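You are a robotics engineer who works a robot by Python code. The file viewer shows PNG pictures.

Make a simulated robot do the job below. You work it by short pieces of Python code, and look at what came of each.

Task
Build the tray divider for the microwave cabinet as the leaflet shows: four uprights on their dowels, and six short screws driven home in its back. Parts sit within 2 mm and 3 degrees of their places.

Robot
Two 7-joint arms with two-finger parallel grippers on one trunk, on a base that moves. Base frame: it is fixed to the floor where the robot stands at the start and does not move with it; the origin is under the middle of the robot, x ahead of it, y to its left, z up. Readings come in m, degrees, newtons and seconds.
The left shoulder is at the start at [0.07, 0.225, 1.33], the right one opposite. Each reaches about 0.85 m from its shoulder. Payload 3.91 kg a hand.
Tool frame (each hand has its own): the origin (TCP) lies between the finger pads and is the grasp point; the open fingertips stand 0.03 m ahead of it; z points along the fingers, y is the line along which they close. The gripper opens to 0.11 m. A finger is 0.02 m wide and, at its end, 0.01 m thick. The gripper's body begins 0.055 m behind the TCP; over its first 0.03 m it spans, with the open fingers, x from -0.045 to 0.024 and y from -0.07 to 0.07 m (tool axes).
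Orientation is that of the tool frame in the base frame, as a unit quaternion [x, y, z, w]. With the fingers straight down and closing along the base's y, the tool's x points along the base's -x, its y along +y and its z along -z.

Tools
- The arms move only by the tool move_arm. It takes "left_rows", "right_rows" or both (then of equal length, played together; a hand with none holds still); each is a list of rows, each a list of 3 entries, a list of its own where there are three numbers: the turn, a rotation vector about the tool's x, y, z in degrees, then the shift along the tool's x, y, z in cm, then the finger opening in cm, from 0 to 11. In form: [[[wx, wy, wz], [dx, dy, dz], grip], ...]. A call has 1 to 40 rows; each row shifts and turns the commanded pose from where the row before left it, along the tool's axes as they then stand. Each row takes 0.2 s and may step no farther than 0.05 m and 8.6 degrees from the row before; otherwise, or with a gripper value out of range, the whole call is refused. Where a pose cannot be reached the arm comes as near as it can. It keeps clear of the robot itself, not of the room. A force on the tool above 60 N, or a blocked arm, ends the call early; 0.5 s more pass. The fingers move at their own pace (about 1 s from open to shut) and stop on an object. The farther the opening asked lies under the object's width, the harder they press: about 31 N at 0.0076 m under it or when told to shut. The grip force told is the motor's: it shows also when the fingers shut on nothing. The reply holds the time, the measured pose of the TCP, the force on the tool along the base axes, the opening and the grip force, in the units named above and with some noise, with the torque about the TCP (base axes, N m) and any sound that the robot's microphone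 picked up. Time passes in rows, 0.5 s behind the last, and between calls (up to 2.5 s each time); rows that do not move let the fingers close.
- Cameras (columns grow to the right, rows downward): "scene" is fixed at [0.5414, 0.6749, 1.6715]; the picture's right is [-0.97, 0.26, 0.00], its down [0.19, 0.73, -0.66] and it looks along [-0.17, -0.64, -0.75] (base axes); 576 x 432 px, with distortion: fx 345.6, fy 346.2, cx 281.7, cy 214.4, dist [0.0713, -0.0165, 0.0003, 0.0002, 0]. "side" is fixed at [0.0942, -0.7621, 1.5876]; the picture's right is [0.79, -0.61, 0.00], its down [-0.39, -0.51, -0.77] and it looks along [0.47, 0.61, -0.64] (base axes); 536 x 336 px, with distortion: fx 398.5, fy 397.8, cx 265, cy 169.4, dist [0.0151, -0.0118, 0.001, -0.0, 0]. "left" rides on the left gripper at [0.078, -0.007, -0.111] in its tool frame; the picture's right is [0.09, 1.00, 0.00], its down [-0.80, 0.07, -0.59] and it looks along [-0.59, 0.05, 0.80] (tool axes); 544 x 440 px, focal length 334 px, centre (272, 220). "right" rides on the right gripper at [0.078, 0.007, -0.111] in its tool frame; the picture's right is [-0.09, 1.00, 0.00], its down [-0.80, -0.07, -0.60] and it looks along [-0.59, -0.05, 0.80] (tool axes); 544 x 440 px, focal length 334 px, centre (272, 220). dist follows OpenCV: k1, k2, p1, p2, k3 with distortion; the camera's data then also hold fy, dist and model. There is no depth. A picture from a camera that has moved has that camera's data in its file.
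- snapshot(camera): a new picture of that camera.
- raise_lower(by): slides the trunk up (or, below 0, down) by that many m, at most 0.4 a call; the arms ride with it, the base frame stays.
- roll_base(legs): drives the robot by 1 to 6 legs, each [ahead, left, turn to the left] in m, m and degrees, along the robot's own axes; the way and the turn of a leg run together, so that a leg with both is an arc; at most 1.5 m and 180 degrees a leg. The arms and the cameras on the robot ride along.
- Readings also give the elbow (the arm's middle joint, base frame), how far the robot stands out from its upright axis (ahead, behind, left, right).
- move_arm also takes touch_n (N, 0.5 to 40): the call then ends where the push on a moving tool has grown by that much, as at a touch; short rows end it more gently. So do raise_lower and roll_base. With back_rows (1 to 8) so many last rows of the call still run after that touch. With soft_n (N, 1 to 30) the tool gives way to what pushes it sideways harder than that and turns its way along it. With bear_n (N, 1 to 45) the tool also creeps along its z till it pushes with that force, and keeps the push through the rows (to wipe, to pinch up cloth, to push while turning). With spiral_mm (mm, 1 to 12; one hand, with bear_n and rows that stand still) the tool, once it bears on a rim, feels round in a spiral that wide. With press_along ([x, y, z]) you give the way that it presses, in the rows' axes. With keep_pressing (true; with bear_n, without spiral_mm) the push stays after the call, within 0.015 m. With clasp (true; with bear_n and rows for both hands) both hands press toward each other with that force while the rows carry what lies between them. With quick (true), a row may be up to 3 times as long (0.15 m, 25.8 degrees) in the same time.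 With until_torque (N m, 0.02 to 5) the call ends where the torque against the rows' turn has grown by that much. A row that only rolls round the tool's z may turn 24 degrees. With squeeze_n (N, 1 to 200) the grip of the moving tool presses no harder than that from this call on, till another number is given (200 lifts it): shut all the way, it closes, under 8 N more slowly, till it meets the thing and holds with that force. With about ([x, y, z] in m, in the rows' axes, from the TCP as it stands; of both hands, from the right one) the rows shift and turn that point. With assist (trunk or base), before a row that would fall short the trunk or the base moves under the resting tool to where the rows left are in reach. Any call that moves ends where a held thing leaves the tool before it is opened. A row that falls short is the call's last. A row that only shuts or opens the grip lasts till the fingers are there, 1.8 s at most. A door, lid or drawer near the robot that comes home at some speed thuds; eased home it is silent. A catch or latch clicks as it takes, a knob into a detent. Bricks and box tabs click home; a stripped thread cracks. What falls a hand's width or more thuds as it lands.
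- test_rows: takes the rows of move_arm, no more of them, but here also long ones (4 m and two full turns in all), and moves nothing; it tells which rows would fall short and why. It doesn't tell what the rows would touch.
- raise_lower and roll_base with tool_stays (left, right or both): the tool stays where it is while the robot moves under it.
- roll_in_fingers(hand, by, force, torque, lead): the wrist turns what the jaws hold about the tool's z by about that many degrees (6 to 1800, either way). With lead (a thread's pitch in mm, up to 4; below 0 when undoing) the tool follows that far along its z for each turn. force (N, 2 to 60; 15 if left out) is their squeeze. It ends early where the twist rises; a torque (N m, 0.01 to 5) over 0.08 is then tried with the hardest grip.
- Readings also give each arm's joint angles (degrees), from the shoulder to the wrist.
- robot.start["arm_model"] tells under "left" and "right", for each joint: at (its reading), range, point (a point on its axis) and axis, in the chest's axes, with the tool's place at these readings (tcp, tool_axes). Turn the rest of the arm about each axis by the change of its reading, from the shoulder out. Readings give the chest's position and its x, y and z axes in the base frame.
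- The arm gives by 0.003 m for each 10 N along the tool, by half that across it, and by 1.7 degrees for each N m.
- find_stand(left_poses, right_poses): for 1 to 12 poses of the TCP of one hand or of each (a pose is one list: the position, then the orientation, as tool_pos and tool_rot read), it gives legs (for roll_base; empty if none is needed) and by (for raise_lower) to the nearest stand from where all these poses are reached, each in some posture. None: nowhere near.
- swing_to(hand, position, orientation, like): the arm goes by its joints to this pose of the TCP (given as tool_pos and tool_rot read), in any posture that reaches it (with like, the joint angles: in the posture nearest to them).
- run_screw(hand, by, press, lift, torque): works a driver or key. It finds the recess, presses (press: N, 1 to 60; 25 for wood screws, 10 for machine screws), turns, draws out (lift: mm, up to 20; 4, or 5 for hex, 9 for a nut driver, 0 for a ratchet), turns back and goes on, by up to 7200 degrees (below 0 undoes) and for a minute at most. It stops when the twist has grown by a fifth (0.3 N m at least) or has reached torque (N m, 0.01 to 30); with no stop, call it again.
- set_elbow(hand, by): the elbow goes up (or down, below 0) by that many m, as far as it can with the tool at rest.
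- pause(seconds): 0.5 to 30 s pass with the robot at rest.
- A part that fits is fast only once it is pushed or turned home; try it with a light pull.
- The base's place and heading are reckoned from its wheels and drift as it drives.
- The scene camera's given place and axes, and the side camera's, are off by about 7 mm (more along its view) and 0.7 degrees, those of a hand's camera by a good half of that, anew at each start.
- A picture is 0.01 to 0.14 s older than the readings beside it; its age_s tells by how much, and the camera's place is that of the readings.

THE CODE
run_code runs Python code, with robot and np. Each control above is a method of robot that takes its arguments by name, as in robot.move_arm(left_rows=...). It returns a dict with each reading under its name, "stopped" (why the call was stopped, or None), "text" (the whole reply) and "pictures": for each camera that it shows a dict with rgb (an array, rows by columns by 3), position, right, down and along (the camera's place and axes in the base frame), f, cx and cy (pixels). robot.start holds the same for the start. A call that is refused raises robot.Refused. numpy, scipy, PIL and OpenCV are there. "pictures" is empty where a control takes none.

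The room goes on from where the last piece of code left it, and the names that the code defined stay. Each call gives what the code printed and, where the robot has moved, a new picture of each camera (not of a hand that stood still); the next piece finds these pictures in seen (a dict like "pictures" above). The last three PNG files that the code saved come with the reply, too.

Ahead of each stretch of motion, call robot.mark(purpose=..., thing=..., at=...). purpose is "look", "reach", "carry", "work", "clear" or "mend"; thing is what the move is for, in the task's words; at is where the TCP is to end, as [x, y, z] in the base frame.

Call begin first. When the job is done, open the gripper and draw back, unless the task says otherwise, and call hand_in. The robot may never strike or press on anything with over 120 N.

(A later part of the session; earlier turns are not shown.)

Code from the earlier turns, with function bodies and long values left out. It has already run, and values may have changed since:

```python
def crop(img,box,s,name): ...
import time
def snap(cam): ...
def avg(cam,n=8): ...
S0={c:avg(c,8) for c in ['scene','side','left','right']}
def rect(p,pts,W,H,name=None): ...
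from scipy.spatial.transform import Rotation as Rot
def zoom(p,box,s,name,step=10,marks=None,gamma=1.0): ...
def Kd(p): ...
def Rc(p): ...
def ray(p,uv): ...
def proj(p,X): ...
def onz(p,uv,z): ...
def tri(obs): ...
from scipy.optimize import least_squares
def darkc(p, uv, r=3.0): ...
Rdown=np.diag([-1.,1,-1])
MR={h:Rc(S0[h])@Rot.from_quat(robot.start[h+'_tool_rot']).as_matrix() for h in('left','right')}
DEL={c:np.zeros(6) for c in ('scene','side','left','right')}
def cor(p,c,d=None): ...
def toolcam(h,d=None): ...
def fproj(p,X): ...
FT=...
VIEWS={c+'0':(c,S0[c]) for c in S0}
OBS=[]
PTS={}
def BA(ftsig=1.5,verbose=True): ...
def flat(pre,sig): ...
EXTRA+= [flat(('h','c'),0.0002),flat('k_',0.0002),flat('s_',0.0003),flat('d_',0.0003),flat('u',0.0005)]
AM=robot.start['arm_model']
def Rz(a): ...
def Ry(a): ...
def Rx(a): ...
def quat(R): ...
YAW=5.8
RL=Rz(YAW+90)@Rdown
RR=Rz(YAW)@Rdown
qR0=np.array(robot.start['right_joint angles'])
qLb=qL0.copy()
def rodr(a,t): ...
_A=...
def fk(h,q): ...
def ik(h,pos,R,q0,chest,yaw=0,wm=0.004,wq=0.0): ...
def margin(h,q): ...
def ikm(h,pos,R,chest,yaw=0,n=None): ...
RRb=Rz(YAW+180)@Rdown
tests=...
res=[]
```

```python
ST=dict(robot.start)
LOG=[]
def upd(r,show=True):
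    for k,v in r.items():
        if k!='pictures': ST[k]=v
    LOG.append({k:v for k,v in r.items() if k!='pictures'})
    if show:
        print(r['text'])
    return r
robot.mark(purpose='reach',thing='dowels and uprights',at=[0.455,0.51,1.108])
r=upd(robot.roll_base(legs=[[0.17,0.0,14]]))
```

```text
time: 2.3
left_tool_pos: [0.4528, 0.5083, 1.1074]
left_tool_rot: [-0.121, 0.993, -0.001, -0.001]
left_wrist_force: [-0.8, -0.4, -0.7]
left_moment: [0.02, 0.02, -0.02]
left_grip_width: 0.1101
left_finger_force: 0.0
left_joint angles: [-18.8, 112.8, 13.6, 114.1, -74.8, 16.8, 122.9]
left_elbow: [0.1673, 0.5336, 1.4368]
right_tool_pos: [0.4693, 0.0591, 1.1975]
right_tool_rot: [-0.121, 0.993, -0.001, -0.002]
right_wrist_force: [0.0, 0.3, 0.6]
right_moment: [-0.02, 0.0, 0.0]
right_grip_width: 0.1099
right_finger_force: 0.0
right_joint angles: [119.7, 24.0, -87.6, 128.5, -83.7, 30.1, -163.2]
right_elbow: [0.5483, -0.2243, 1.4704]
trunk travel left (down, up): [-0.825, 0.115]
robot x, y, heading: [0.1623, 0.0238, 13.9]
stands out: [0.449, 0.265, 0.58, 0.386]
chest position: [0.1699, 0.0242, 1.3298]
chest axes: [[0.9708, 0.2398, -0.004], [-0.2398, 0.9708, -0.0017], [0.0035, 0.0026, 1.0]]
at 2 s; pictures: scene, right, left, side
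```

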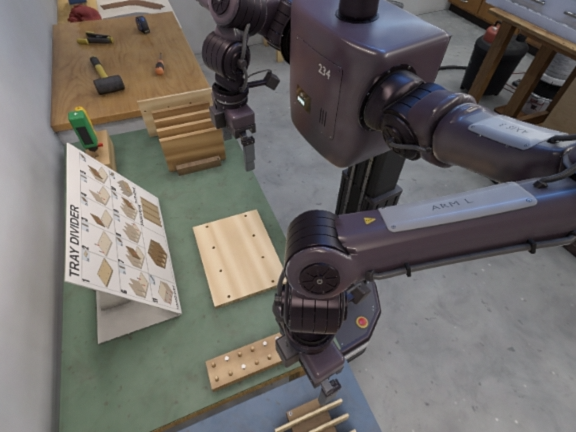

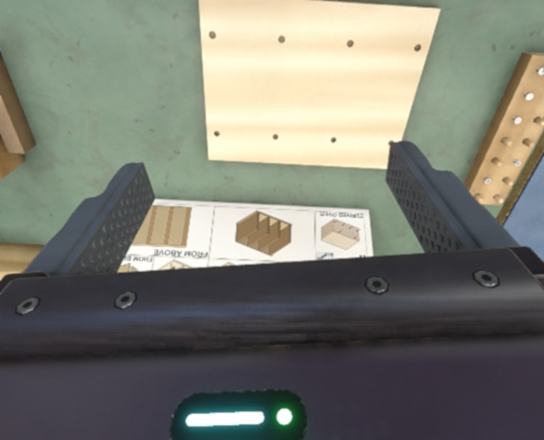

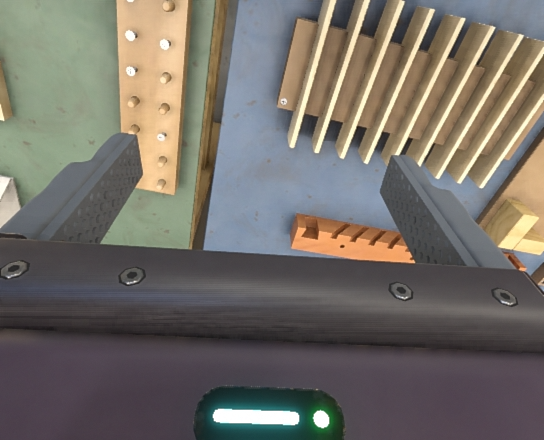

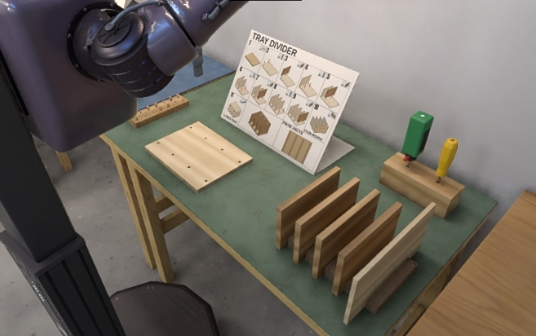

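```python
S1={c:avg(c,4) for c in ['left','right']}
for h in S1:
    p=S1[h]; Rt=Rot.from_quat(ST[h+'_tool_rot']).as_matrix()
    print(h,Rt.T@(p['position']-np.array(ST[h+'_tool_pos'])), np.degrees(Rot.from_matrix((Rc(p)@Rt)@MR[h].T).as_rotvec()))
im=crop(S1['right']['rgb'],(110,190,390,280),5,'a.png').rotate(180); im.save('a.png')
pr=cor(S1['right'],'right'); pl=cor(S1['left'],'left')
zoom(S1['right'],(190,0,544,220),3.5,'b.png',step=20,marks=[fproj(pr,PTS[n]) for n in PTS if n[0] in 'hcsdk'],gamma=1.5)
zoom(S1['left'],(100,0,220,200),6,'c.png',marks=[fproj(pl,PTS[n]) for n in PTS if n[0] in 'hcsdk'],gamma=1.5)
```

```text
left [ 0.0773 -0.0081 -0.1125] [0.0071 0.0195 0.0062]
right [ 0.0776  0.0063 -0.1105] [ 0.062  -0.1406 -0.0085]
at 2 s; pictures: a.png, b.png, c.png
```

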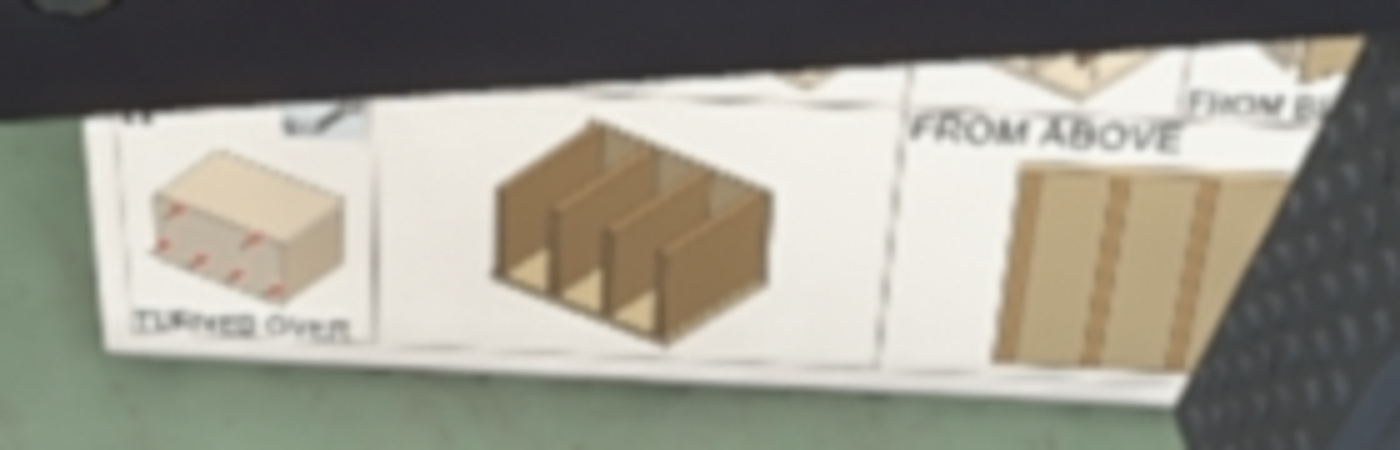

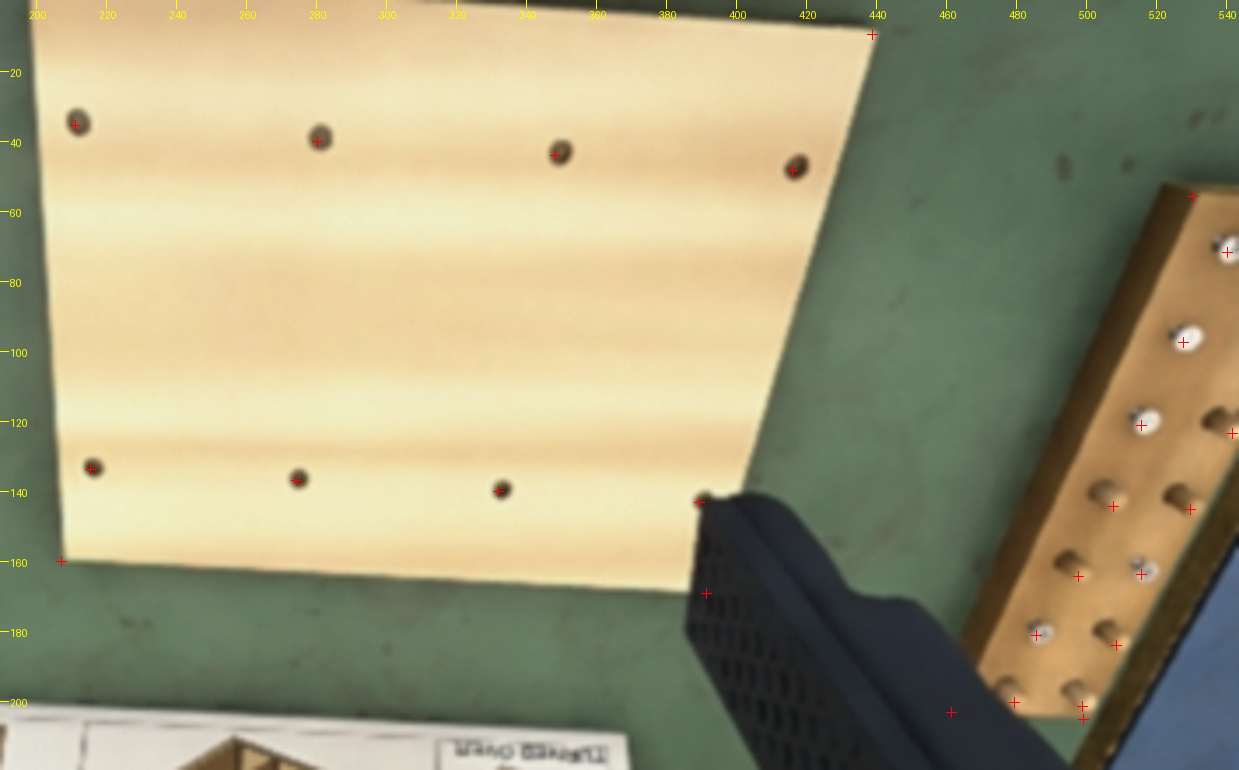

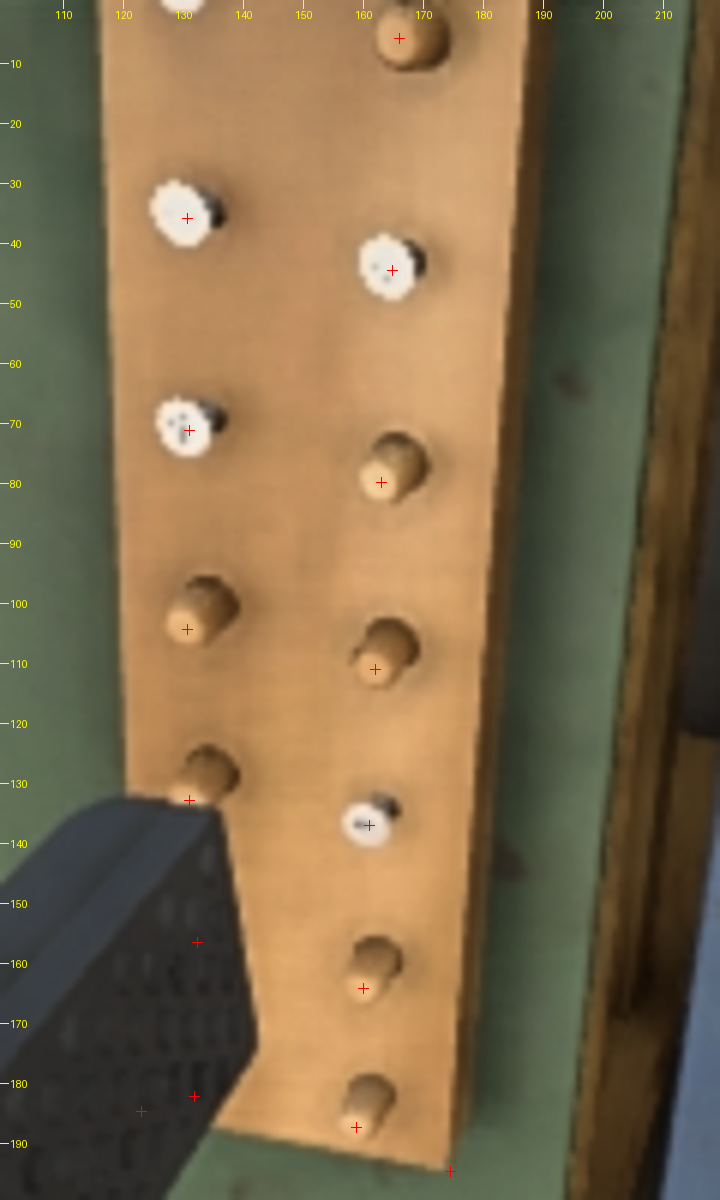

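```python
def chest(): 
    return np.array(ST['chest position']), ST['robot x, y, heading'][2]
def swingcheck(h,q1):
    ch,yw=chest(); q0=np.array(ST[h+'_joint angles'])
    for t in np.linspace(0,1,9):
        p,R,pts,_=fk(h,q0+(q1-q0)*t); print(round(t,2),Rz(yw)@p+ch,'z-axis',Rz(yw)@R[:,2],'elbow',Rz(yw)@pts[3]+ch)
ch,yw=chest()
pL=np.array([0.436,0.411,1.0])
qL,e,el=ik('left',pL,RL,[80,60,-110,100,-60,0,-140],ch,yw); print(qL,e,el)
swingcheck('left',qL)
q,e,el=ik('left',(0.436,0.411,0.90),RL,qL,ch,yw); print(q,e,el)
pR=np.array([0.58,-0.30,1.10])
qR,e,el=ik('right',pR,RRb,[95,50,-115,90,-65,0,-50],ch,yw); print(qR,e,el)
swingcheck('right',qR)
```

```text
[ 103.6339   74.9353 -119.7961  123.365   -74.1818   -5.8873 -141.4234] 6.588067080756343e-05 [0.2032 0.556  1.3439]
0.0 [0.4516 0.5074 1.113 ] z-axis [ 0.0057  0.003  -1.    ] elbow [0.1694 0.5367 1.439 ]
0.12 [0.4241 0.5259 1.0977] z-axis [ 0.0238 -0.0124 -0.9996] elbow [0.1361 0.5396 1.4217]
0.25 [0.4072 0.5237 1.0745] z-axis [ 0.0405 -0.0543 -0.9977] elbow [0.1149 0.5425 1.3962]
0.38 [0.4027 0.5053 1.0491] z-axis [ 0.0529 -0.1063 -0.9929] elbow [0.1075 0.5459 1.3678]
0.5 [0.4081 0.4768 1.027 ] z-axis [ 0.0563 -0.1514 -0.9869] elbow [0.1137 0.5495 1.3423]
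0.62 [0.4181 0.4458 1.0113] z-axis [ 0.0483 -0.1735 -0.9837] elbow [0.1308 0.553  1.3245]
0.75 [0.4277 0.4201 1.002 ] z-axis [ 0.0317 -0.1596 -0.9867] elbow [0.1548 0.5558 1.3179]
0.88 [0.434  0.4067 0.9983] z-axis [ 0.0133 -0.102  -0.9947] elbow [0.1807 0.5571 1.3245]
1.0 [0.436 0.411 1.   ] z-axis [ 0.0001 -0.     -1.    ] elbow [0.2032 0.556  1.3439]
[  75.608    70.3982 -108.0433  112.5325  -62.1118  -15.9275 -149.1836] 3.51408537464875e-05 [0.2238 0.5519 1.2958]
[ 141.3519   79.6367 -146.      117.5602  -83.        5.3461  -47.9555] 0.06102158904294592 [ 0.4104 -0.4521  1.3699]
0.0 [0.4676 0.0576 1.1993] z-axis [ 0.004   0.0021 -1.    ] elbow [ 0.5502 -0.2227  1.4711]
0.12 [0.5178 0.0287 1.1944] z-axis [ 0.0463 -0.0019 -0.9989] elbow [ 0.5409 -0.2594  1.4723]
0.25 [ 0.5613 -0.0086  1.1886] z-axis [ 0.0773 -0.0107 -0.997 ] elbow [ 0.5282 -0.2952  1.4699]
0.38 [ 0.5961 -0.0522  1.1805] z-axis [ 0.0951 -0.0217 -0.9952] elbow [ 0.5127 -0.3293  1.4634]
0.5 [ 0.621  -0.0995  1.1685] z-axis [ 0.0989 -0.032  -0.9946] elbow [ 0.4947 -0.361   1.4528]
0.62 [ 0.6353 -0.1475  1.1516] z-axis [ 0.0884 -0.0383 -0.9953] elbow [ 0.4749 -0.3898  1.438 ]
0.75 [ 0.6389 -0.1931  1.129 ] z-axis [ 0.0644 -0.0377 -0.9972] elbow [ 0.4539 -0.4149  1.419 ]
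0.88 [ 0.6325 -0.2332  1.1007] z-axis [ 0.028  -0.028  -0.9992] elbow [ 0.4322 -0.4358  1.3962]
1.0 [ 0.617  -0.2649  1.0671] z-axis [-0.0188 -0.0076 -0.9998] elbow [ 0.4104 -0.4521  1.3699]
at 2 s; pictures: none, as the robot has not moved
```

```python
def ikb(h,p,R,seeds,ch,yw):
    best=None
    for q0 in seeds:
        q,e,el=ik(h,p,R,q0,ch,yw); sc=margin(h,q) if e<0.001 else -e*1000
        if best is None or sc>best[0]: best=(sc,q,el)
    return best
sR=[[95,50,-115,90,-65,0,-50],[100,70,-120,110,-70,0,-30],[95,0,-115,90,-65,0,0],[120,40,-130,110,-60,10,-30]]
sL=[[80,60,-110,100,-60,0,-140],[100,0,-110,90,-60,0,-100],[110,60,-120,110,-60,0,-130]]
T=[('left',(0.436,0.41,0.90)),('left',(0.436,0.41,1.0)),('left',(0.53,0.41,1.06)),('left',(0.62,0.43,0.90)),('left',(0.585,0,0.90)),('left',(0.465,-0.01,0.90)),('left',(0.44,0.23,0.90)),('left',(0.45,0.23,1.07)),('left',(0.585,0,1.07)),
('right',(0.58,-0.3,0.97)),('right',(0.58,-0.3,1.04)),('right',(0.58,-0.3,1.09)),('right',(0.6,-0.46,0.97)),('right',(0.6,-0.46,1.06)),('right',(0.55,-0.15,1.04)),('right',(0.525,0,0.98)),('right',(0.525,0,1.05)),('right',(0.5,0.236,0.98)),('right',(0.5,0.236,1.04))]
for dz in (0,0.04,0.08):
    print('dz',dz)
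    for h,p in T:
        b=ikb(h,p,RL if h=='left' else RRb,sL if h=='left' else sR,ch+[0,0,dz],yw); print('  ',h,p,round(b[0]),b[1].round(0),b[2].round(2))
```

```text
dz 0
   left (0.436, 0.41, 0.9) 22 [  76.   70. -108.  113.  -62.  -16. -149.] [0.22 0.55 1.3 ]
   left (0.436, 0.41, 1.0) 10 [ 104.   75. -120.  123.  -74.   -6. -141.] [0.2  0.56 1.34]
   left (0.53, 0.41, 1.06) 12 [ 118.   56. -127.  109.  -72.   10. -139.] [0.28 0.53 1.41]
   left (0.62, 0.43, 0.9) 21 [  87.   38. -120.   73.  -59.    7. -151.] [0.38 0.48 1.31]
   left (0.585, 0, 0.9) 10 [  79.  -13. -111.   67.  -69.   -3. -106.] [0.47 0.24 1.27]
   left (0.465, -0.01, 0.9) 13 [  80.  -10. -114.   92.  -68.  -11.  -85.] [0.47 0.26 1.27]
   left (0.44, 0.23, 0.9) 19 [  80.   39. -115.  119.  -65.  -22. -112.] [0.37 0.48 1.28]
   left (0.45, 0.23, 1.07) 9 [ 119.   39. -119.  135.  -67.    9.  -96.] [0.35 0.48 1.44]
   left (0.585, 0, 1.07) 12 [ 112.  -11. -112.   86.  -65.   24.  -90.] [0.46 0.25 1.43]
   right (0.58, -0.3, 0.97) 25 [-20. 108. -12. 119. -53.  -0. -51.] [ 0.4  -0.45  1.41]
   right (0.58, -0.3, 1.04) 19 [ -4. 117. -20. 125. -56.   9. -48.] [ 0.38 -0.44  1.46]
   right (0.58, -0.3, 1.09) -56 [ 141.   81. -146.  118.  -83.    4.  -49.] [ 0.41 -0.45  1.36]
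   right (0.6, -0.46, 0.97) 34 [  3. 107. -42.  97. -50.  12. -77.] [ 0.37 -0.46  1.41]
   right (0.6, -0.46, 1.06) 27 [  9. 120. -41. 103. -54.  22. -75.] [ 0.35 -0.44  1.47]
   right (0.55, -0.15, 1.04) 9 [ 117.   68. -126.  134.  -75.   -0.  -19.] [ 0.47 -0.41  1.38]
   right (0.525, 0, 0.98) 19 [ 100.   31. -119.  123.  -65.   -5.    6.] [ 0.58 -0.25  1.37]
   right (0.525, 0, 1.05) 15 [ 114.   32. -119.  129.  -65.    7.   11.] [ 0.56 -0.26  1.43]
   right (0.5, 0.236, 0.98) 10 [  95.  -13. -112.   82.  -67.    8.   14.] [ 0.55 -0.03  1.35]
   right (0.5, 0.236, 1.04) 10 [ 107.  -13. -111.   88.  -66.   18.   19.] [ 0.54 -0.03  1.41]
dz 0.04
   left (0.436, 0.41, 0.9) 20 [  70.   67. -109.  107.  -56.  -18. -152.] [0.24 0.55 1.32]
   left (0.436, 0.41, 1.0) 14 [  91.   74. -114.  120.  -70.  -11. -144.] [0.21 0.56 1.36]
   left (0.53, 0.41, 1.06) 14 [ 109.   57. -124.  107.  -70.    5. -140.] [0.29 0.53 1.42]
   left (0.62, 0.43, 0.9) 20 [  82.   35. -121.   67.  -55.    7. -152.] [0.39 0.47 1.33]
   left (0.585, 0, 0.9) 10 [  70.  -13. -108.   60.  -69.  -10. -114.] [0.46 0.24 1.27]
   left (0.465, -0.01, 0.9) 14 [  71.   -9. -113.   86.  -69.  -18.  -92.] [0.46 0.26 1.27]
   left (0.44, 0.23, 0.9) 21 [  70.   39. -112.  112.  -63.  -27. -118.] [0.36 0.48 1.28]
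   left (0.45, 0.23, 1.07) 12 [ 110.   38. -120.  132.  -67.    1.  -98.] [0.37 0.48 1.45]
   left (0.585, 0, 1.07) 11 [ 105.  -12. -113.   83.  -66.   17.  -92.] [0.47 0.25 1.44]
   right (0.58, -0.3, 0.97) 19 [ 50.  89. -77. 113. -65. -11. -60.] [ 0.38 -0.47  1.36]
   right (0.58, -0.3, 1.04) 22 [-13. 113. -17. 122. -53.   4. -49.] [ 0.4  -0.44  1.48]
   right (0.58, -0.3, 1.09) 18 [ -2. 118. -20. 126. -56.  11. -48.] [ 0.37 -0.43  1.5 ]
   right (0.6, -0.46, 0.97) 35 [ -2. 101. -39.  93. -49.   9. -79.] [ 0.38 -0.46  1.41]
   right (0.6, -0.46, 1.06) 31 [  5. 116. -41. 102. -50.  18. -74.] [ 0.36 -0.45  1.49]
   right (0.55, -0.15, 1.04) 11 [ 104.   68. -121.  131.  -73.   -8.  -21.] [ 0.48 -0.41  1.39]
   right (0.525, 0, 0.98) 19 [  91.   31. -118.  118.  -65.  -12.    2.] [ 0.58 -0.25  1.37]
   right (0.525, 0, 1.05) 18 [ 106.   31. -119.  126.  -65.   -0.    9.] [ 0.57 -0.26  1.43]
   right (0.5, 0.236, 0.98) 10 [  87.  -13. -112.   77.  -69.    2.   10.] [ 0.55 -0.03  1.35]
   right (0.5, 0.236, 1.04) 10 [  99.  -13. -112.   84.  -67.   11.   16.] [ 0.54 -0.03  1.41]
dz 0.08
   left (0.436, 0.41, 0.9) 18 [  67.   63. -112.  101.  -49.  -18. -154.] [0.25 0.54 1.34]
   left (0.436, 0.41, 1.0) 19 [  80.   72. -109.  115.  -65.  -15. -147.] [0.22 0.55 1.38]
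   left (0.53, 0.41, 1.06) 16 [ 100.   57. -120.  104.  -68.    0. -142.] [0.3  0.53 1.43]
   left (0.62, 0.43, 0.9) 19 [  77.   31. -122.   60.  -50.    8. -153.] [0.39 0.46 1.34]
   left (0.585, 0, 0.9) 9 [  60.  -14. -100.   50.  -69.  -20. -126.] [0.44 0.23 1.26]
   left (0.465, -0.01, 0.9) 15 [  61.   -8. -110.   78.  -68.  -25. -102.] [0.44 0.26 1.26]
   left (0.44, 0.23, 0.9) 24 [  61.   39. -107.  106.  -60.  -31. -126.] [0.34 0.48 1.29]
   left (0.45, 0.23, 1.07) 15 [ 101.   38. -120.  129.  -66.   -7. -101.] [0.38 0.48 1.45]
   left (0.585, 0, 1.07) 11 [  97.  -12. -113.   80.  -67.   11.  -95.] [0.48 0.25 1.44]
   right (0.58, -0.3, 0.97) 25 [ 48.  85. -82. 109. -59. -13. -63.] [ 0.39 -0.46  1.38]
   right (0.58, -0.3, 1.04) 26 [-22. 104. -10. 118. -55.  -3. -53.] [ 0.4  -0.45  1.47]
   right (0.58, -0.3, 1.09) 21 [-10. 114. -18. 123. -53.   5. -49.] [ 0.39 -0.44  1.52]
   right (0.6, -0.46, 0.97) 34 [ -6.  93. -34.  88. -50.   5. -83.] [ 0.38 -0.47  1.41]
   right (0.6, -0.46, 1.06) 36 [ -0. 111. -40.  99. -48.  15. -75.] [ 0.37 -0.45  1.5 ]
   right (0.55, -0.15, 1.04) 14 [  91.   67. -115.  126.  -70.  -14.  -25.] [ 0.48 -0.41  1.4 ]
   right (0.525, 0, 0.98) 19 [  82.   32. -116.  113.  -65.  -17.   -3.] [ 0.58 -0.26  1.36]
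   right (0.525, 0, 1.05) 19 [  98.   31. -119.  122.  -65.   -7.    5.] [ 0.58 -0.25  1.44]
   right (0.5, 0.236, 0.98) 10 [  79.  -13. -111.   71.  -69.   -5.    4.] [ 0.54 -0.03  1.35]
   right (0.5, 0.236, 1.04) 10 [  91.  -13. -112.   80.  -68.    5.   12.] [ 0.55 -0.03  1.41]
at 2 s; pictures: none, as the robot has not moved
```

```python
pL=np.array([0.436,0.411,0.985])
robot.mark(purpose='reach',thing='dowel',at=[0.436,0.411,0.902])
r=upd(robot.raise_lower(by=0.07),False)
S2={c:avg(c,3) for c in ['left','right']}
ch,yw=chest(); print(ch,yw)
qL,e,el=ik('left',pL,RL,[80,70,-110,115,-65,-15,-147],ch,yw); print(qL,e,el)
r=upd(robot.swing_to(hand='left',position=pL.tolist(),orientation=quat(RL),like=qL.tolist()))
```

```text
[0.1696 0.0222 1.4002] 13.9
[  78.6695   71.5465 -108.8045  114.1433  -64.0603  -14.7887 -148.345 ] 3.340462425586058e-05 [0.2192 0.5513 1.3732]
time: 9.9
left_tool_pos: [0.4368, 0.4117, 0.9853]
left_tool_rot: [0.742, -0.671, 0.0, 0.002]
left_wrist_force: [0.3, 0.2, -0.8]
left_moment: [0.0, -0.02, 0.0]
left_grip_width: 0.1101
left_finger_force: 0.1
left_joint angles: [72.6, 72.4, -101.6, 114.5, -65.8, -16.1, -148.9]
left_elbow: [0.2125, 0.5534, 1.3685]
right_tool_pos: [0.4699, 0.0588, 1.2666]
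right_tool_rot: [-0.121, 0.993, -0.001, -0.001]
right_wrist_force: [1.0, 0.2, 0.2]
right_moment: [0.01, -0.02, 0.01]
right_grip_width: 0.1099
right_finger_force: 0.0
right_joint angles: [119.3, 23.9, -87.8, 128.6, -83.6, 29.5, -163.1]
right_elbow: [0.5496, -0.2227, 1.5442]
trunk travel left (down, up): [-0.895, 0.045]
robot x, y, heading: [0.1623, 0.0237, 13.9]
stands out: [0.429, 0.265, 0.577, 0.386]
chest position: [0.169, 0.022, 1.4021]
chest axes: [[0.9708, 0.2398, -0.0034], [-0.2398, 0.9708, -0.0013], [0.003, 0.0021, 1.0]]
at 10 s; pictures: scene, right, left, side
```

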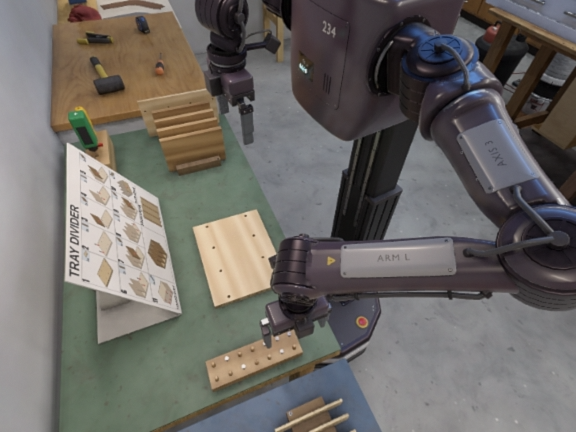

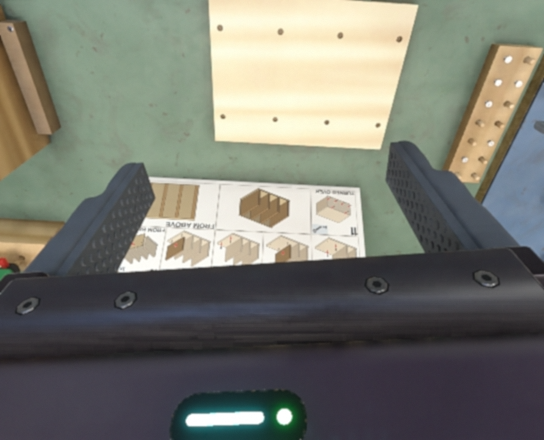

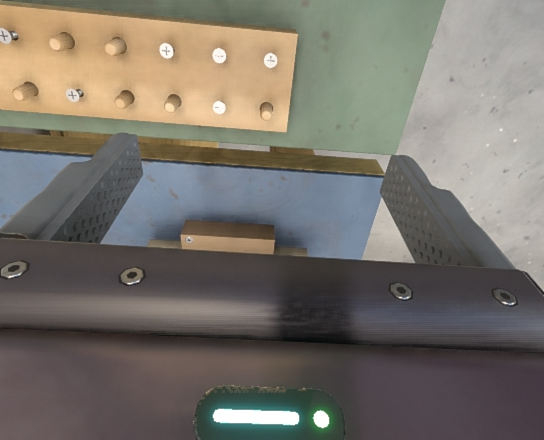

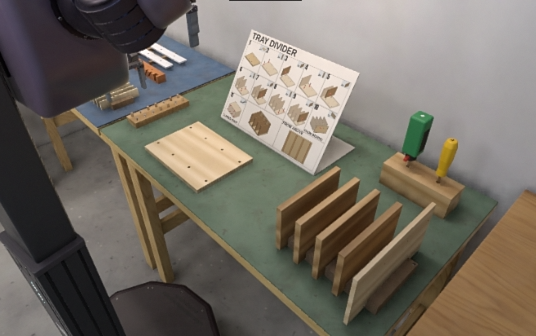

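```python
S3={c:avg(c,4) for c in ['left']}
def camoff(h,p):
    Rt=Rot.from_quat(ST[h+'_tool_rot']).as_matrix()
    print(h,Rt.T@(p['position']-np.array(ST[h+'_tool_pos'])), np.degrees(Rot.from_matrix((Rc(p)@Rt)@MR[h].T).as_rotvec()))
camoff('left',S3['left']); camoff('right',seen['right'])
pl=cor(S3['left'],'left')
zoom(S3['left'],(0,10,310,140),4.5,'a.png',marks=[fproj(pl,PTS[n]) for n in PTS if n[0] in 'hcsdk'],gamma=1.5)
pl=cor(S2['left'],'left')
zoom(S2['left'],(0,0,240,200),5,'b.png',marks=[fproj(pl,PTS[n]) for n in PTS if n[0] in 'hcsdk'],gamma=1.5)
im=crop(S2['right']['rgb'],(110,170,390,280),5,'c.png').rotate(180); im.save('c.png')
```

```text
left [ 0.0786 -0.0073 -0.1112] [ 0.0633 -0.0768  0.1338]
right [ 0.0776  0.0071 -0.1118] [ 0.023  -0.0274 -0.0537]
at 10 s; pictures: a.png, b.png, c.png
```

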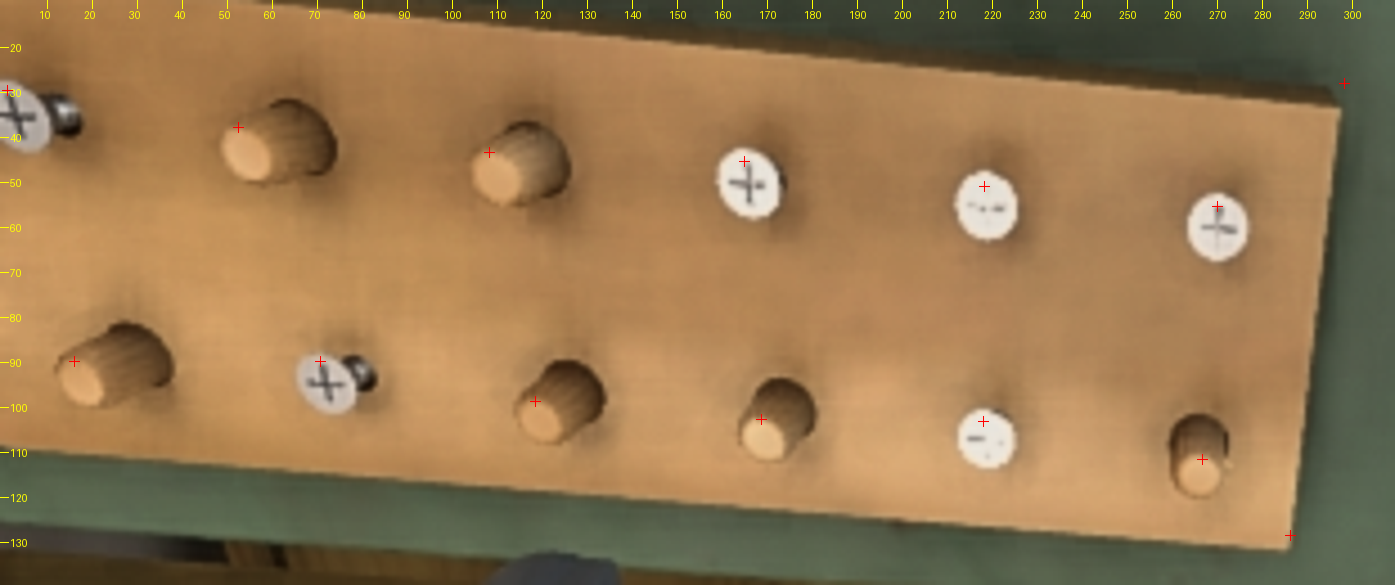

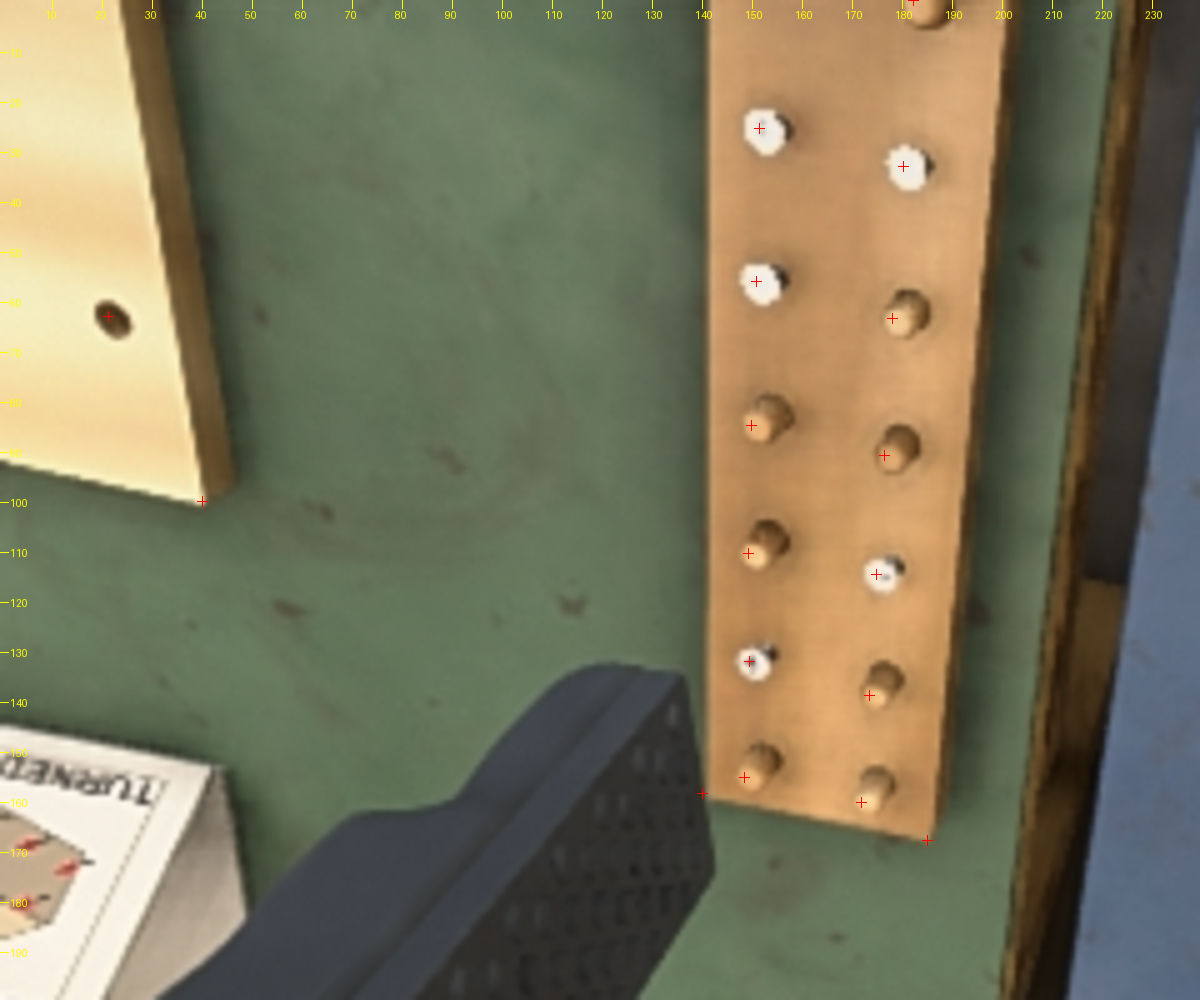

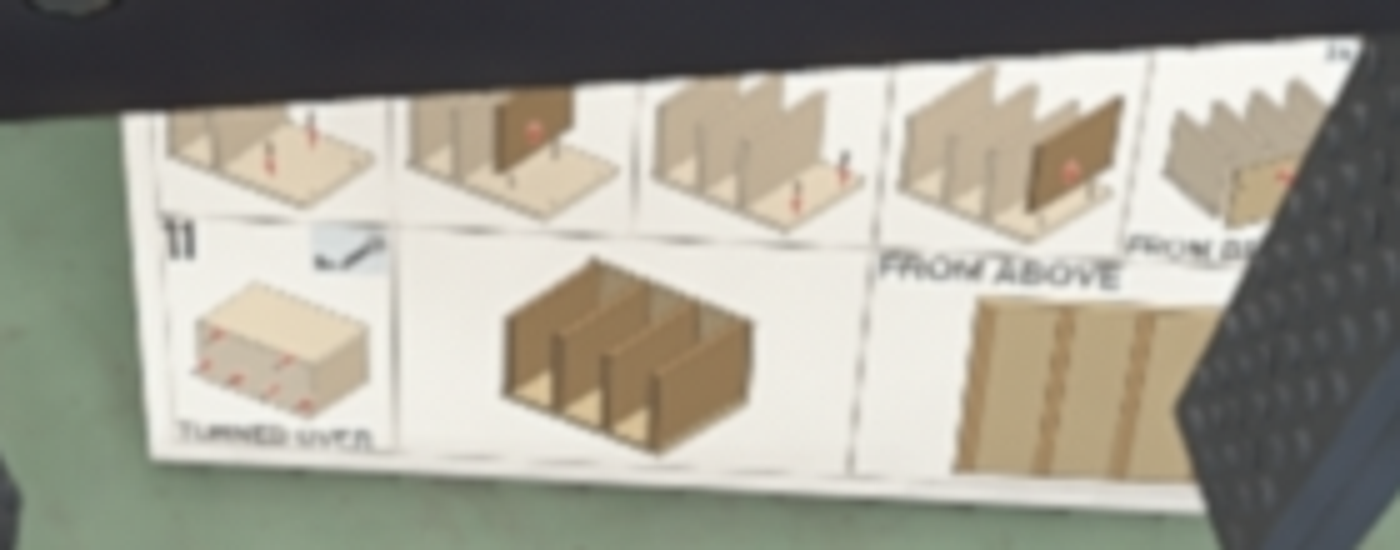

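```python
def blob(p,uv,r,kind):
    f=p['f32'] if 'f32' in p else p['rgb'].astype(np.float32)
    x,y=uv
    for it in range(4):
        R=int(np.ceil(r))+2; xi,yi=int(round(x)),int(round(y))
        if xi-R<0 or yi-R<0 or xi+R>=f.shape[1] or yi+R>=f.shape[0]: return None
        w=f[yi-R:yi+R+1,xi-R:xi+R+1]; yy,xx=np.mgrid[yi-R:yi+R+1,xi-R:xi+R+1]; rr=np.hypot(xx-x,yy-y)
        g={'screw':w[...,2],'hole':-w[...,0],'top':w[...,0]}[kind]
        bg=np.median(g[(rr>r)&(rr<=r+2)]); mx=np.percentile(g[rr<=r*0.6],80)
        m=np.clip(((g-bg)/(mx-bg+1e-6)-0.3)/0.4,0,1)*(rr<=r)
        if kind=='screw':
            from scipy.ndimage import grey_closing
            m=grey_closing(m,size=(3,3))
        if m.sum()<1: return None
        x,y=(m*xx).sum()/m.sum(),(m*yy).sum()/m.sum()
    return np.array([x,y])
def addview(name,c,p,auto=(),manual={},sig=0.3):
    VIEWS[name]=(c,p); OBS[:]=[o for o in OBS if o[0]!=name]; pc=cor(p,c)
    for n in auto:
        uv=fproj(pc,PTS[n]) if n not in manual else manual[n]; dist=(PTS[n]-pc['position'])@pc['along']
        r=p['f']*0.004/dist*1.25+1.2
        q=blob(p,uv,r,'screw' if n[0]=='s' else 'hole')
        if q is not None: OBS.append((name,n,q,sig))
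    for n in manual:
        if n not in auto: OBS.append((name,n,np.array(manual[n],float),sig*2))
addview('left1','left',S1['left'],['s_r1','s_r2','s_l1','s_l4'],{'d_l2':(162.5,79.8),'d_l3':(161.7,111),'d_r3':(130.3,103.7),'d_l5':(160,163.7),'d_l6':(158.7,186.7),'k_lf':(174,194.5)})
addview('left2','left',S2['left'],['s_r1','s_r2','s_l1','s_l4','s_r5','h3f'],{'d_l2':(179.3,63.8),'d_l3':(177.8,91.2),'d_r3':(151,85.2),'d_r4':(150.5,110.7),'d_l5':(174.7,138.5),'d_l6':(173.5,160),'d_r6':(150.3,155),'k_lf':(186.3,167.8),'k_rf':(141,159),'clf':(40.5,100.8)})
addview('left3','left',S3['left'],['s_r0','s_r1','s_r2','s_l1','s_l4'],{'s_r0':(270,60),'s_r1':(218.7,55),'s_r2':(166,50),'s_l1':(218.6,107),'s_l4':(72,95),'s_r5':(3.2,35.5),'d_l0':(266,115),'d_l2':(169,107.7),'d_l3':(119.8,103.7),'d_l5':(17.7,95),'d_r3':(110,50),'d_r4':(54.3,44.8),'k_rn':(297.5,33.3),'k_ln':(285.8,131.5)})
addview('right1','right',S1['right'],['h0n','h1n','h2n','h3n','h0f','h1f','h2f','s_r1','s_r2'],{'crf':(207.8,160),'cln':(440.3,8.3)})
addview('right2','right',S2['right'],['h0n','h1n','h2n','h3n','h0f','h1f','h2f','h3f','s_r0','s_r1','s_r2','s_l1'])
EPOCH={v:(0 if v.endswith('0') and len(v)<=6 else 1) for v in VIEWS}; CUR=1; EP={0:np.zeros(3)}
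def epo(p,e):
    if e is None: return p
    R=rodr([0,0,1],e[2]); c0=np.array([.5,.1,0]); q=dict(p); q['position']=R@(np.array(p['position'])-c0)+c0+[e[0],e[1],0]
    for k in('right','down','along'): q[k]=R@np.array(p[k])
    return q
def cam(p,c):
    return cor(epo(p,EP.get(0) if c in('scene','side') else None),c)
VOFF={}
def BA(ftsig=1.5,verbose=True,vs=.0004,vr=.0008):
    names=sorted({o[1] for o in OBS}); names=[n for n in names if sum(o[1]==n for o in OBS)>=2]
    for n in names:
        if n not in PTS: PTS[n]=tri([(cam(VIEWS[o[0]][1],VIEWS[o[0]][0]),o[2]) for o in OBS if o[1]==n])[0]
    cams=list(DEL); idx={n:i for i,n in enumerate(names)}
    byv={v:[o for o in OBS if o[0]==v and o[1] in idx] for v in VIEWS}; byv={v:b for v,b in byv.items() if b}
    hv=[v for v in byv if VIEWS[v][0] in('left','right')]; eps=sorted(EP)
    arr={v:(np.array([idx[o[1]] for o in b]),np.array([o[2] for o in b],float),np.array([o[3] for o in b])) for v,b in byv.items()}
    o0=24+6*len(hv); o1=o0+3*len(eps)
    x0=np.r_[np.concatenate([DEL[c] for c in cams]),np.concatenate([VOFF.get(v,np.zeros(6)) for v in hv]),np.concatenate([EP[e] for e in eps]),np.concatenate([PTS[n] for n in names])]
    RC={v:Rc(VIEWS[v][1]) for v in byv}; c0=np.array([.5,.1,0])
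    def f(x,det=False):
        d={c:x[6*i:6*i+6] for i,c in enumerate(cams)}; X=x[o1:].reshape(-1,3); r=[]; dd={}
        for v,(ii,uv,sg) in arr.items():
            c,p=VIEWS[v]; e=d[c]+(x[24+6*hv.index(v):30+6*hv.index(v)] if v in hv else 0)
            R=RC[v]; pos=np.array(p['position']); k=EPOCH.get(v,CUR)
            if k!=CUR:
                ee=x[o0+3*eps.index(k):o0+3*eps.index(k)+3]; Z=rodr([0,0,1],ee[2]); pos=Z@(pos-c0)+c0+[ee[0],ee[1],0]; R=R@Z.T
            th=np.linalg.norm(e[3:])+1e-12; q=dict(p); q['position']=pos+e[:3]@R; q['right'],q['down'],q['along']=rodr(e[3:]/th,th)@R
            er=fproj(q,X[ii])-uv; dd[v]=er; r.append((er/sg[:,None]).ravel())
        for c in cams:
            s=np.array([.005,.005,.009,.008,.008,.008]) if c in('scene','side') else np.array([.003,.003,.005,.005,.005,.005])
            r.append(d[c]/s)
        r.append((x[24:o0].reshape(-1,6)/np.array([vs]*3+[vr]*3)).ravel()); r.append((x[o0:o1].reshape(-1,3)/[.005,.005,.01]).ravel())
        for h in FT:
            er=fproj(toolcam(h,d[h]),np.array([a for a,b in FT[h]]))-np.array([b for a,b in FT[h]]); dd['ft'+h]=er; r.append(er.ravel()/ftsig)
        P_=dict(zip(names,X))
        for e in EXTRA: r.append(np.ravel(e(P_)))
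        return dd if det else np.concatenate(r)
    s=least_squares(f,x0,loss='soft_l1',f_scale=2,x_scale=0.001,max_nfev=25)
    for i,c in enumerate(cams): DEL[c]=s.x[6*i:6*i+6].copy()
    for i,v in enumerate(hv): VOFF[v]=s.x[24+6*i:30+6*i].copy()
    for i,e in enumerate(eps): EP[e]=s.x[o0+3*i:o0+3*i+3].copy()
    for n in names: PTS[n]=s.x[o1+3*idx[n]:o1+3*idx[n]+3].copy()
    if verbose:
        for c in cams: print(c,(DEL[c][:3]*1000).round(1),np.degrees(DEL[c][3:]).round(2))
        print(EP)
        dd=f(s.x,True)
        for v in dd:
            print(v,'rms',np.sqrt((dd[v]**2).mean()).round(2),(VOFF[v]*1000).round(1) if v in VOFF else '', dd[v].round(1).tolist() if v[:2]=='ft' else [(o[1],e.round(1).tolist()) for o,e in zip(byv[v],dd[v]) if np.abs(e).max()>1.3])
    return s
t=time.time(); s=BA(ftsig=8); print(time.time()-t)
for n in PTS:
    if n[0] in 'dhsk': print(n,PTS[n])
```

```text
scene [ 2.7  0.7 -7.8] [ 0.8  -0.43 -0.34]
side [ 2.9 -2.2  4.4] [-0.01  0.14 -0.29]
left [4.  3.6 9.2] [-0.01 -0.14 -0.2 ]
right [2.2 1.8 4. ] [-0.08 -0.05  0.03]
{0: array([-0.0003,  0.0002,  0.0008])}
scene0 rms 0.33  [('u1_ln', [0.5, 1.8])]
side0 rms 0.24  []
left0 rms 0.23 [-0.1  0.   0.  -0.   0.1  0.2] []
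right0 rms 0.24 [ 0.1  0.1 -0.2  0.1 -0.2 -0.1] []
left1 rms 0.17 [ 0.6  0.2  0.2  0.4 -0.9 -0.1] []
left2 rms 0.19 [-0.4 -0.2 -0.2 -0.4  0.6  0.1] []
left3 rms 0.14 [ 0.1 -0.  -0.  -0.  -0.  -0.3] []
right1 rms 0.09 [-0.1  0.3  0.5  0.7  0.6 -0.3] []
right2 rms 0.06 [ 0.  -0.4 -0.2 -0.9 -0.4  0.4] []
ftleft rms 2.25  [[-1.5, 1.2], [-1.2, 2.6], [-2.9, 1.0], [-3.4, 2.7]]
ftright rms 1.83  [[3.1, -0.5], [3.5, 0.9], [-0.5, -0.1], [-0.8, 1.9]]
2.2717020511627197
d_l0 [0.4353 0.4124 0.8836]
d_l2 [0.495  0.4188 0.8836]
d_l3 [0.5247 0.4221 0.8836]
d_l5 [0.5842 0.428  0.8836]
d_l6 [0.6137 0.431  0.8836]
d_r3 [0.5277 0.3922 0.8837]
d_r4 [0.5577 0.3953 0.8837]
d_r6 [0.6166 0.4014 0.8836]
drv_bar [ 0.8544 -0.3471  0.9566]
drv_top [ 0.8822 -0.3451  1.0753]
h0f [0.5835 0.0004 0.863 ]
h0n [ 0.4638 -0.0116  0.8629]
h1f [0.5753 0.0813 0.8629]
h1n [0.4558 0.0692 0.8629]
h2f [0.5673 0.162  0.8629]
h2n [0.4475 0.15   0.8629]
h3f [0.559  0.2428 0.863 ]
h3n [0.4393 0.2309 0.8629]
k_lf [0.6283 0.4476 0.8692]
k_ln [0.419  0.426  0.8692]
k_rf [0.6342 0.3874 0.8692]
k_rn [0.425  0.3662 0.8692]
s_l1 [0.4655 0.4147 0.8785]
s_l4 [0.5549 0.4237 0.8786]
s_r0 [0.4385 0.3817 0.8785]
s_r1 [0.4683 0.3848 0.8784]
s_r2 [0.4983 0.3878 0.8785]
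s_r5 [0.5876 0.3971 0.8786]
at 10 s; pictures: none, as the robot has not moved
```

```python
s=BA(ftsig=2,verbose=False); print({c:(DEL[c][:3]*1000).round(1) for c in DEL},PTS['d_l0'],PTS['h3n'],PTS['k_ln'])
from scipy.spatial.transform import Slerp
def meas(h): return np.array(ST[h+'_tool_pos']),Rot.from_quat(ST[h+'_tool_rot']).as_matrix()
CMD={'left':[pL.copy(),RL.copy(),11.0],'right':[*meas('right'),11.0]}
def path(h,wps,smooth=0.5,w=35.,delay=0):
    # wps: (pos,R or None,grip or None,speed m/s)
    p,R,g=CMD[h]; dt=0.02; Ps=[p]*(1+int(delay/dt)); q=Rot.from_matrix(R).as_quat(); Qs=[q]*len(Ps); Gs=[g]*len(Ps)
    for wp in wps:
        p2,R2,g2,v=wp[:4]; p2=p if p2 is None else np.array(p2,float); R2=R if R2 is None else R2; g=g if g2 is None else g2
        rv=Rot.from_matrix(R.T@R2).as_rotvec(); T=max(np.linalg.norm(p2-p)/v,np.degrees(np.linalg.norm(rv))/w,dt,wp[4] if len(wp)>4 else 0); n=int(np.ceil(T/dt))
        for i in range(1,n+1):
            Ps.append(p+(p2-p)*i/n); q=(Rot.from_matrix(R)*Rot.from_rotvec(rv*i/n)).as_quat(); Qs.append(q if q@Qs[-1]>0 else -q); Gs.append(g)
        p,R=p2,R2
    m=max(int(smooth/dt),1); k=np.hanning(m+2)[1:-1]; k/=k.sum()
    A=np.c_[Ps,Qs]; A=np.vstack([np.repeat(A[:1],m-1,0),A,np.repeat(A[-1:],m-1,0)])
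    A=np.stack([np.convolve(A[:,j],k,'valid') for j in range(7)],1); Gs=[Gs[0]]*(m//2)+Gs+[Gs[-1]]*m
    n=int(np.ceil((len(A)-1)/10)); ii=np.linspace(0,len(A)-1,n+1)[1:]
    out=[]
    for t in ii:
        i=int(t); a=A[i]+(A[min(i+1,len(A)-1)]-A[i])*(t-i); out.append((a[:3],Rot.from_quat(a[3:]).as_matrix(),Gs[i]))
    return out
def torows(h,poses):
    p,R,g=CMD[h]; rows=[]
    for p2,R2,g2 in poses:
        rows.append([np.degrees(Rot.from_matrix(R.T@R2).as_rotvec()).round(4).tolist(),(100*R.T@(p2-p)).round(4).tolist(),float(g2)]); p,R=p2,R2
    return rows
def brief(r,hs):
    s='t=%.1f stopped=%s'%(r['time'],r['stopped'])
    for h in hs:
        p,R=meas(h)
        s+='\n %s pos %s err(mm) %s rot err %s F %s M %s w %.4f gf %.1f q %s'%(h,p,((p-CMD[h][0])*1000).round(1),np.degrees(Rot.from_matrix(R@CMD[h][1].T).as_rotvec()).round(2),r[h+'_wrist_force'],r[h+'_moment'],r[h+'_grip_width'],r[h+'_finger_force'],np.round(r[h+'_joint angles']))
    known=('time','left_','right_','trunk travel','robot x','stands out','chest ')
    for l in r['text'].split('\n'):
        if not l.startswith(known): s+='\n  > '+l
    print(s)
def play(left=None,right=None,test=False,**kw):
    ps={h:p for h,p in(('left',left),('right',right)) if p is not None}; n=max(len(p) for p in ps.values())
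    for h in ps: ps[h]=ps[h]+[ps[h][-1]]*(n-len(ps[h]))
    rows={h:torows(h,ps[h]) for h in ps}
    if test:
        r=robot.test_rows(**{h+'_rows':rows[h][:40] for h in rows}); print(n,'rows;',r['text']); return r
    for i in range(0,n,40):
        r=upd(robot.move_arm(**{h+'_rows':rows[h][i:i+40] for h in rows},**kw),False)
        for h in ps:
            CMD[h]=list(ps[h][min(i+39,n-1)])
        if r['stopped'] or i+40>=n: brief(r,ps)
        if r['stopped'] or 'bear_n' in kw or 'soft_n' in kw:
            for h in ps: CMD[h][:2]=meas(h)
        if r['stopped']: break
    return r
def hold(h,n=1,g=None):
    return [(CMD[h][0],CMD[h][1],CMD[h][2] if g is None else g)]*n
def up(p,dz): return np.array(p,float)+[0,0,dz]
d=PTS['d_l0']; gp=np.array([d[0],d[1],d[2]+0.020])
pp=path('left',[(up(gp,0.025),RL,2.2,0.05),(gp,RL,2.2,0.04)])
play(left=pp,test=True)
r=play(left=pp)
```

```text
{'scene': array([ 2.3,  0.9, -5.7]), 'side': array([ 2.3, -2.4,  7.9]), 'left': array([2.9, 4.2, 9.8]), 'right': array([2.5, 1.8, 5.6])} [0.4358 0.4127 0.8839] [0.4398 0.2316 0.8631] [0.4195 0.4263 0.8696]
12 rows; every row is in reach
t=12.5 stopped=None
 left pos [0.4359 0.4129 0.904 ] err(mm) [0.1 0.2 0.1] rot err [0.23 0.26 0.04] F [-0.1, -0.3, -0.3] M [0.0, 0.02, -0.01] w 0.0216 gf 0.0 q [  67.   65. -109.  104.  -53.  -18. -154.]
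  > left joints allow a turn about the tool's z of: [20.0, -330.0]
at 12 s; pictures: scene, left, side
```

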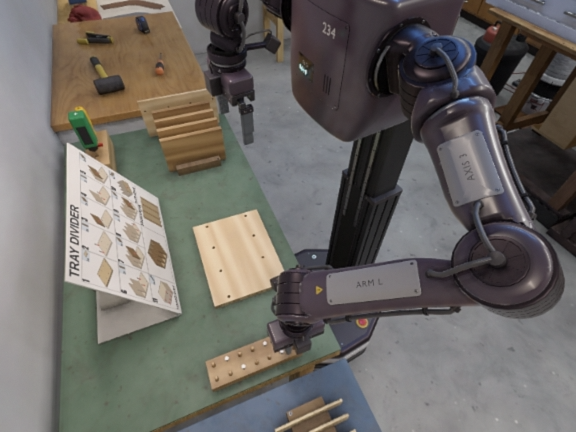

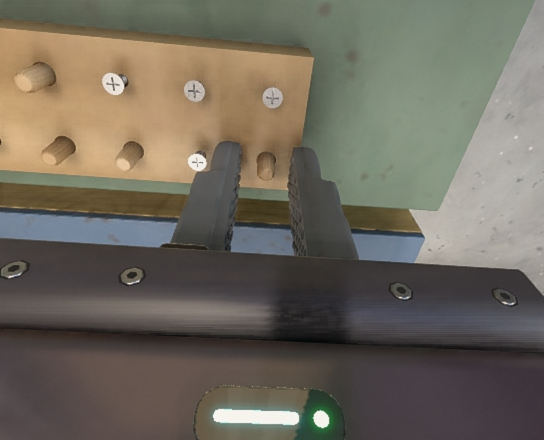

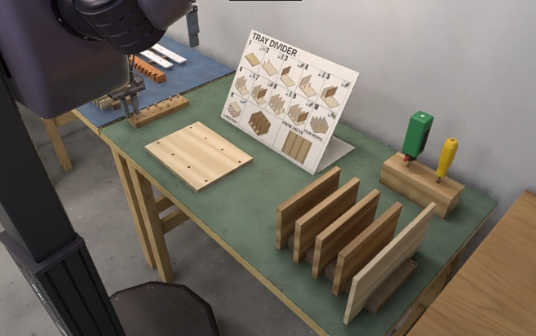

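```python
S4=avg('left',3); camoff('left',S4)
addview('left4','left',S4,['s_r0','s_r1','s_r2','s_l1'])
BA(ftsig=2,verbose=False); print({c:(DEL[c][:3]*1000).round(1) for c in DEL},PTS['d_l0'],PTS['h3n'],PTS['k_ln'],VOFF['left4']*1000)
pl=cor(S4,'left')
zoom(S4,(170,70,340,210),6,'a.png',marks=[fproj(pl,PTS[n]) for n in PTS if n[0] in 'hcsdk'])
r=play(left=hold('left',1,0.0))
robot.mark(purpose='carry',thing='dowel',at=up(PTS['h3n'],0.045).tolist())
g0=CMD['left'][0]; hp=PTS['h3n']
pp=path('left',[(up(g0,0.025),None,0,0.05),(up(g0,0.05),None,0,0.12),(up(hp,0.085),None,0,0.2),(up(hp,0.058),None,0,0.08)])
r=play(left=pp)
```

```text
left [ 0.0772 -0.0075 -0.1118] [-0.1704  0.0708  0.0513]
{'scene': array([ 2.2,  0.9, -6. ]), 'side': array([ 2.4, -2.2,  7.6]), 'left': array([2.8, 4.2, 9.6]), 'right': array([2.5, 1.9, 5.6])} [0.4356 0.4128 0.8838] [0.4397 0.2317 0.863 ] [0.4194 0.4264 0.8695] [-0.0926 -0.0913 -0.1391 -0.0923  0.0462  0.0821]
t=13.2 stopped=None
 left pos [0.4364 0.4131 0.9041] err(mm) [0.6 0.4 0.2] rot err [0.07 0.25 0.04] F [0.2, -0.7, 0.6] M [0.02, 0.01, 0.01] w 0.0063 gf 30.3 q [  67.   65. -109.  104.  -53.  -18. -154.]
  > left joints allow a turn about the tool's z of: [20.0, -330.0]
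t=16.7 stopped=None
 left pos [0.44   0.2325 0.921 ] err(mm) [0.3 0.8 0. ] rot err [0.07 0.25 0.04] F [0.4, -0.2, 0.2] M [0.02, 0.0, -0.02] w 0.0059 gf 30.9 q [  66.   41. -107.  111.  -64.  -29. -121.]
  > left joints allow a turn about the tool's z of: [70.0, -300.0]
at 17 s; pictures: scene, left, side, a.png
```

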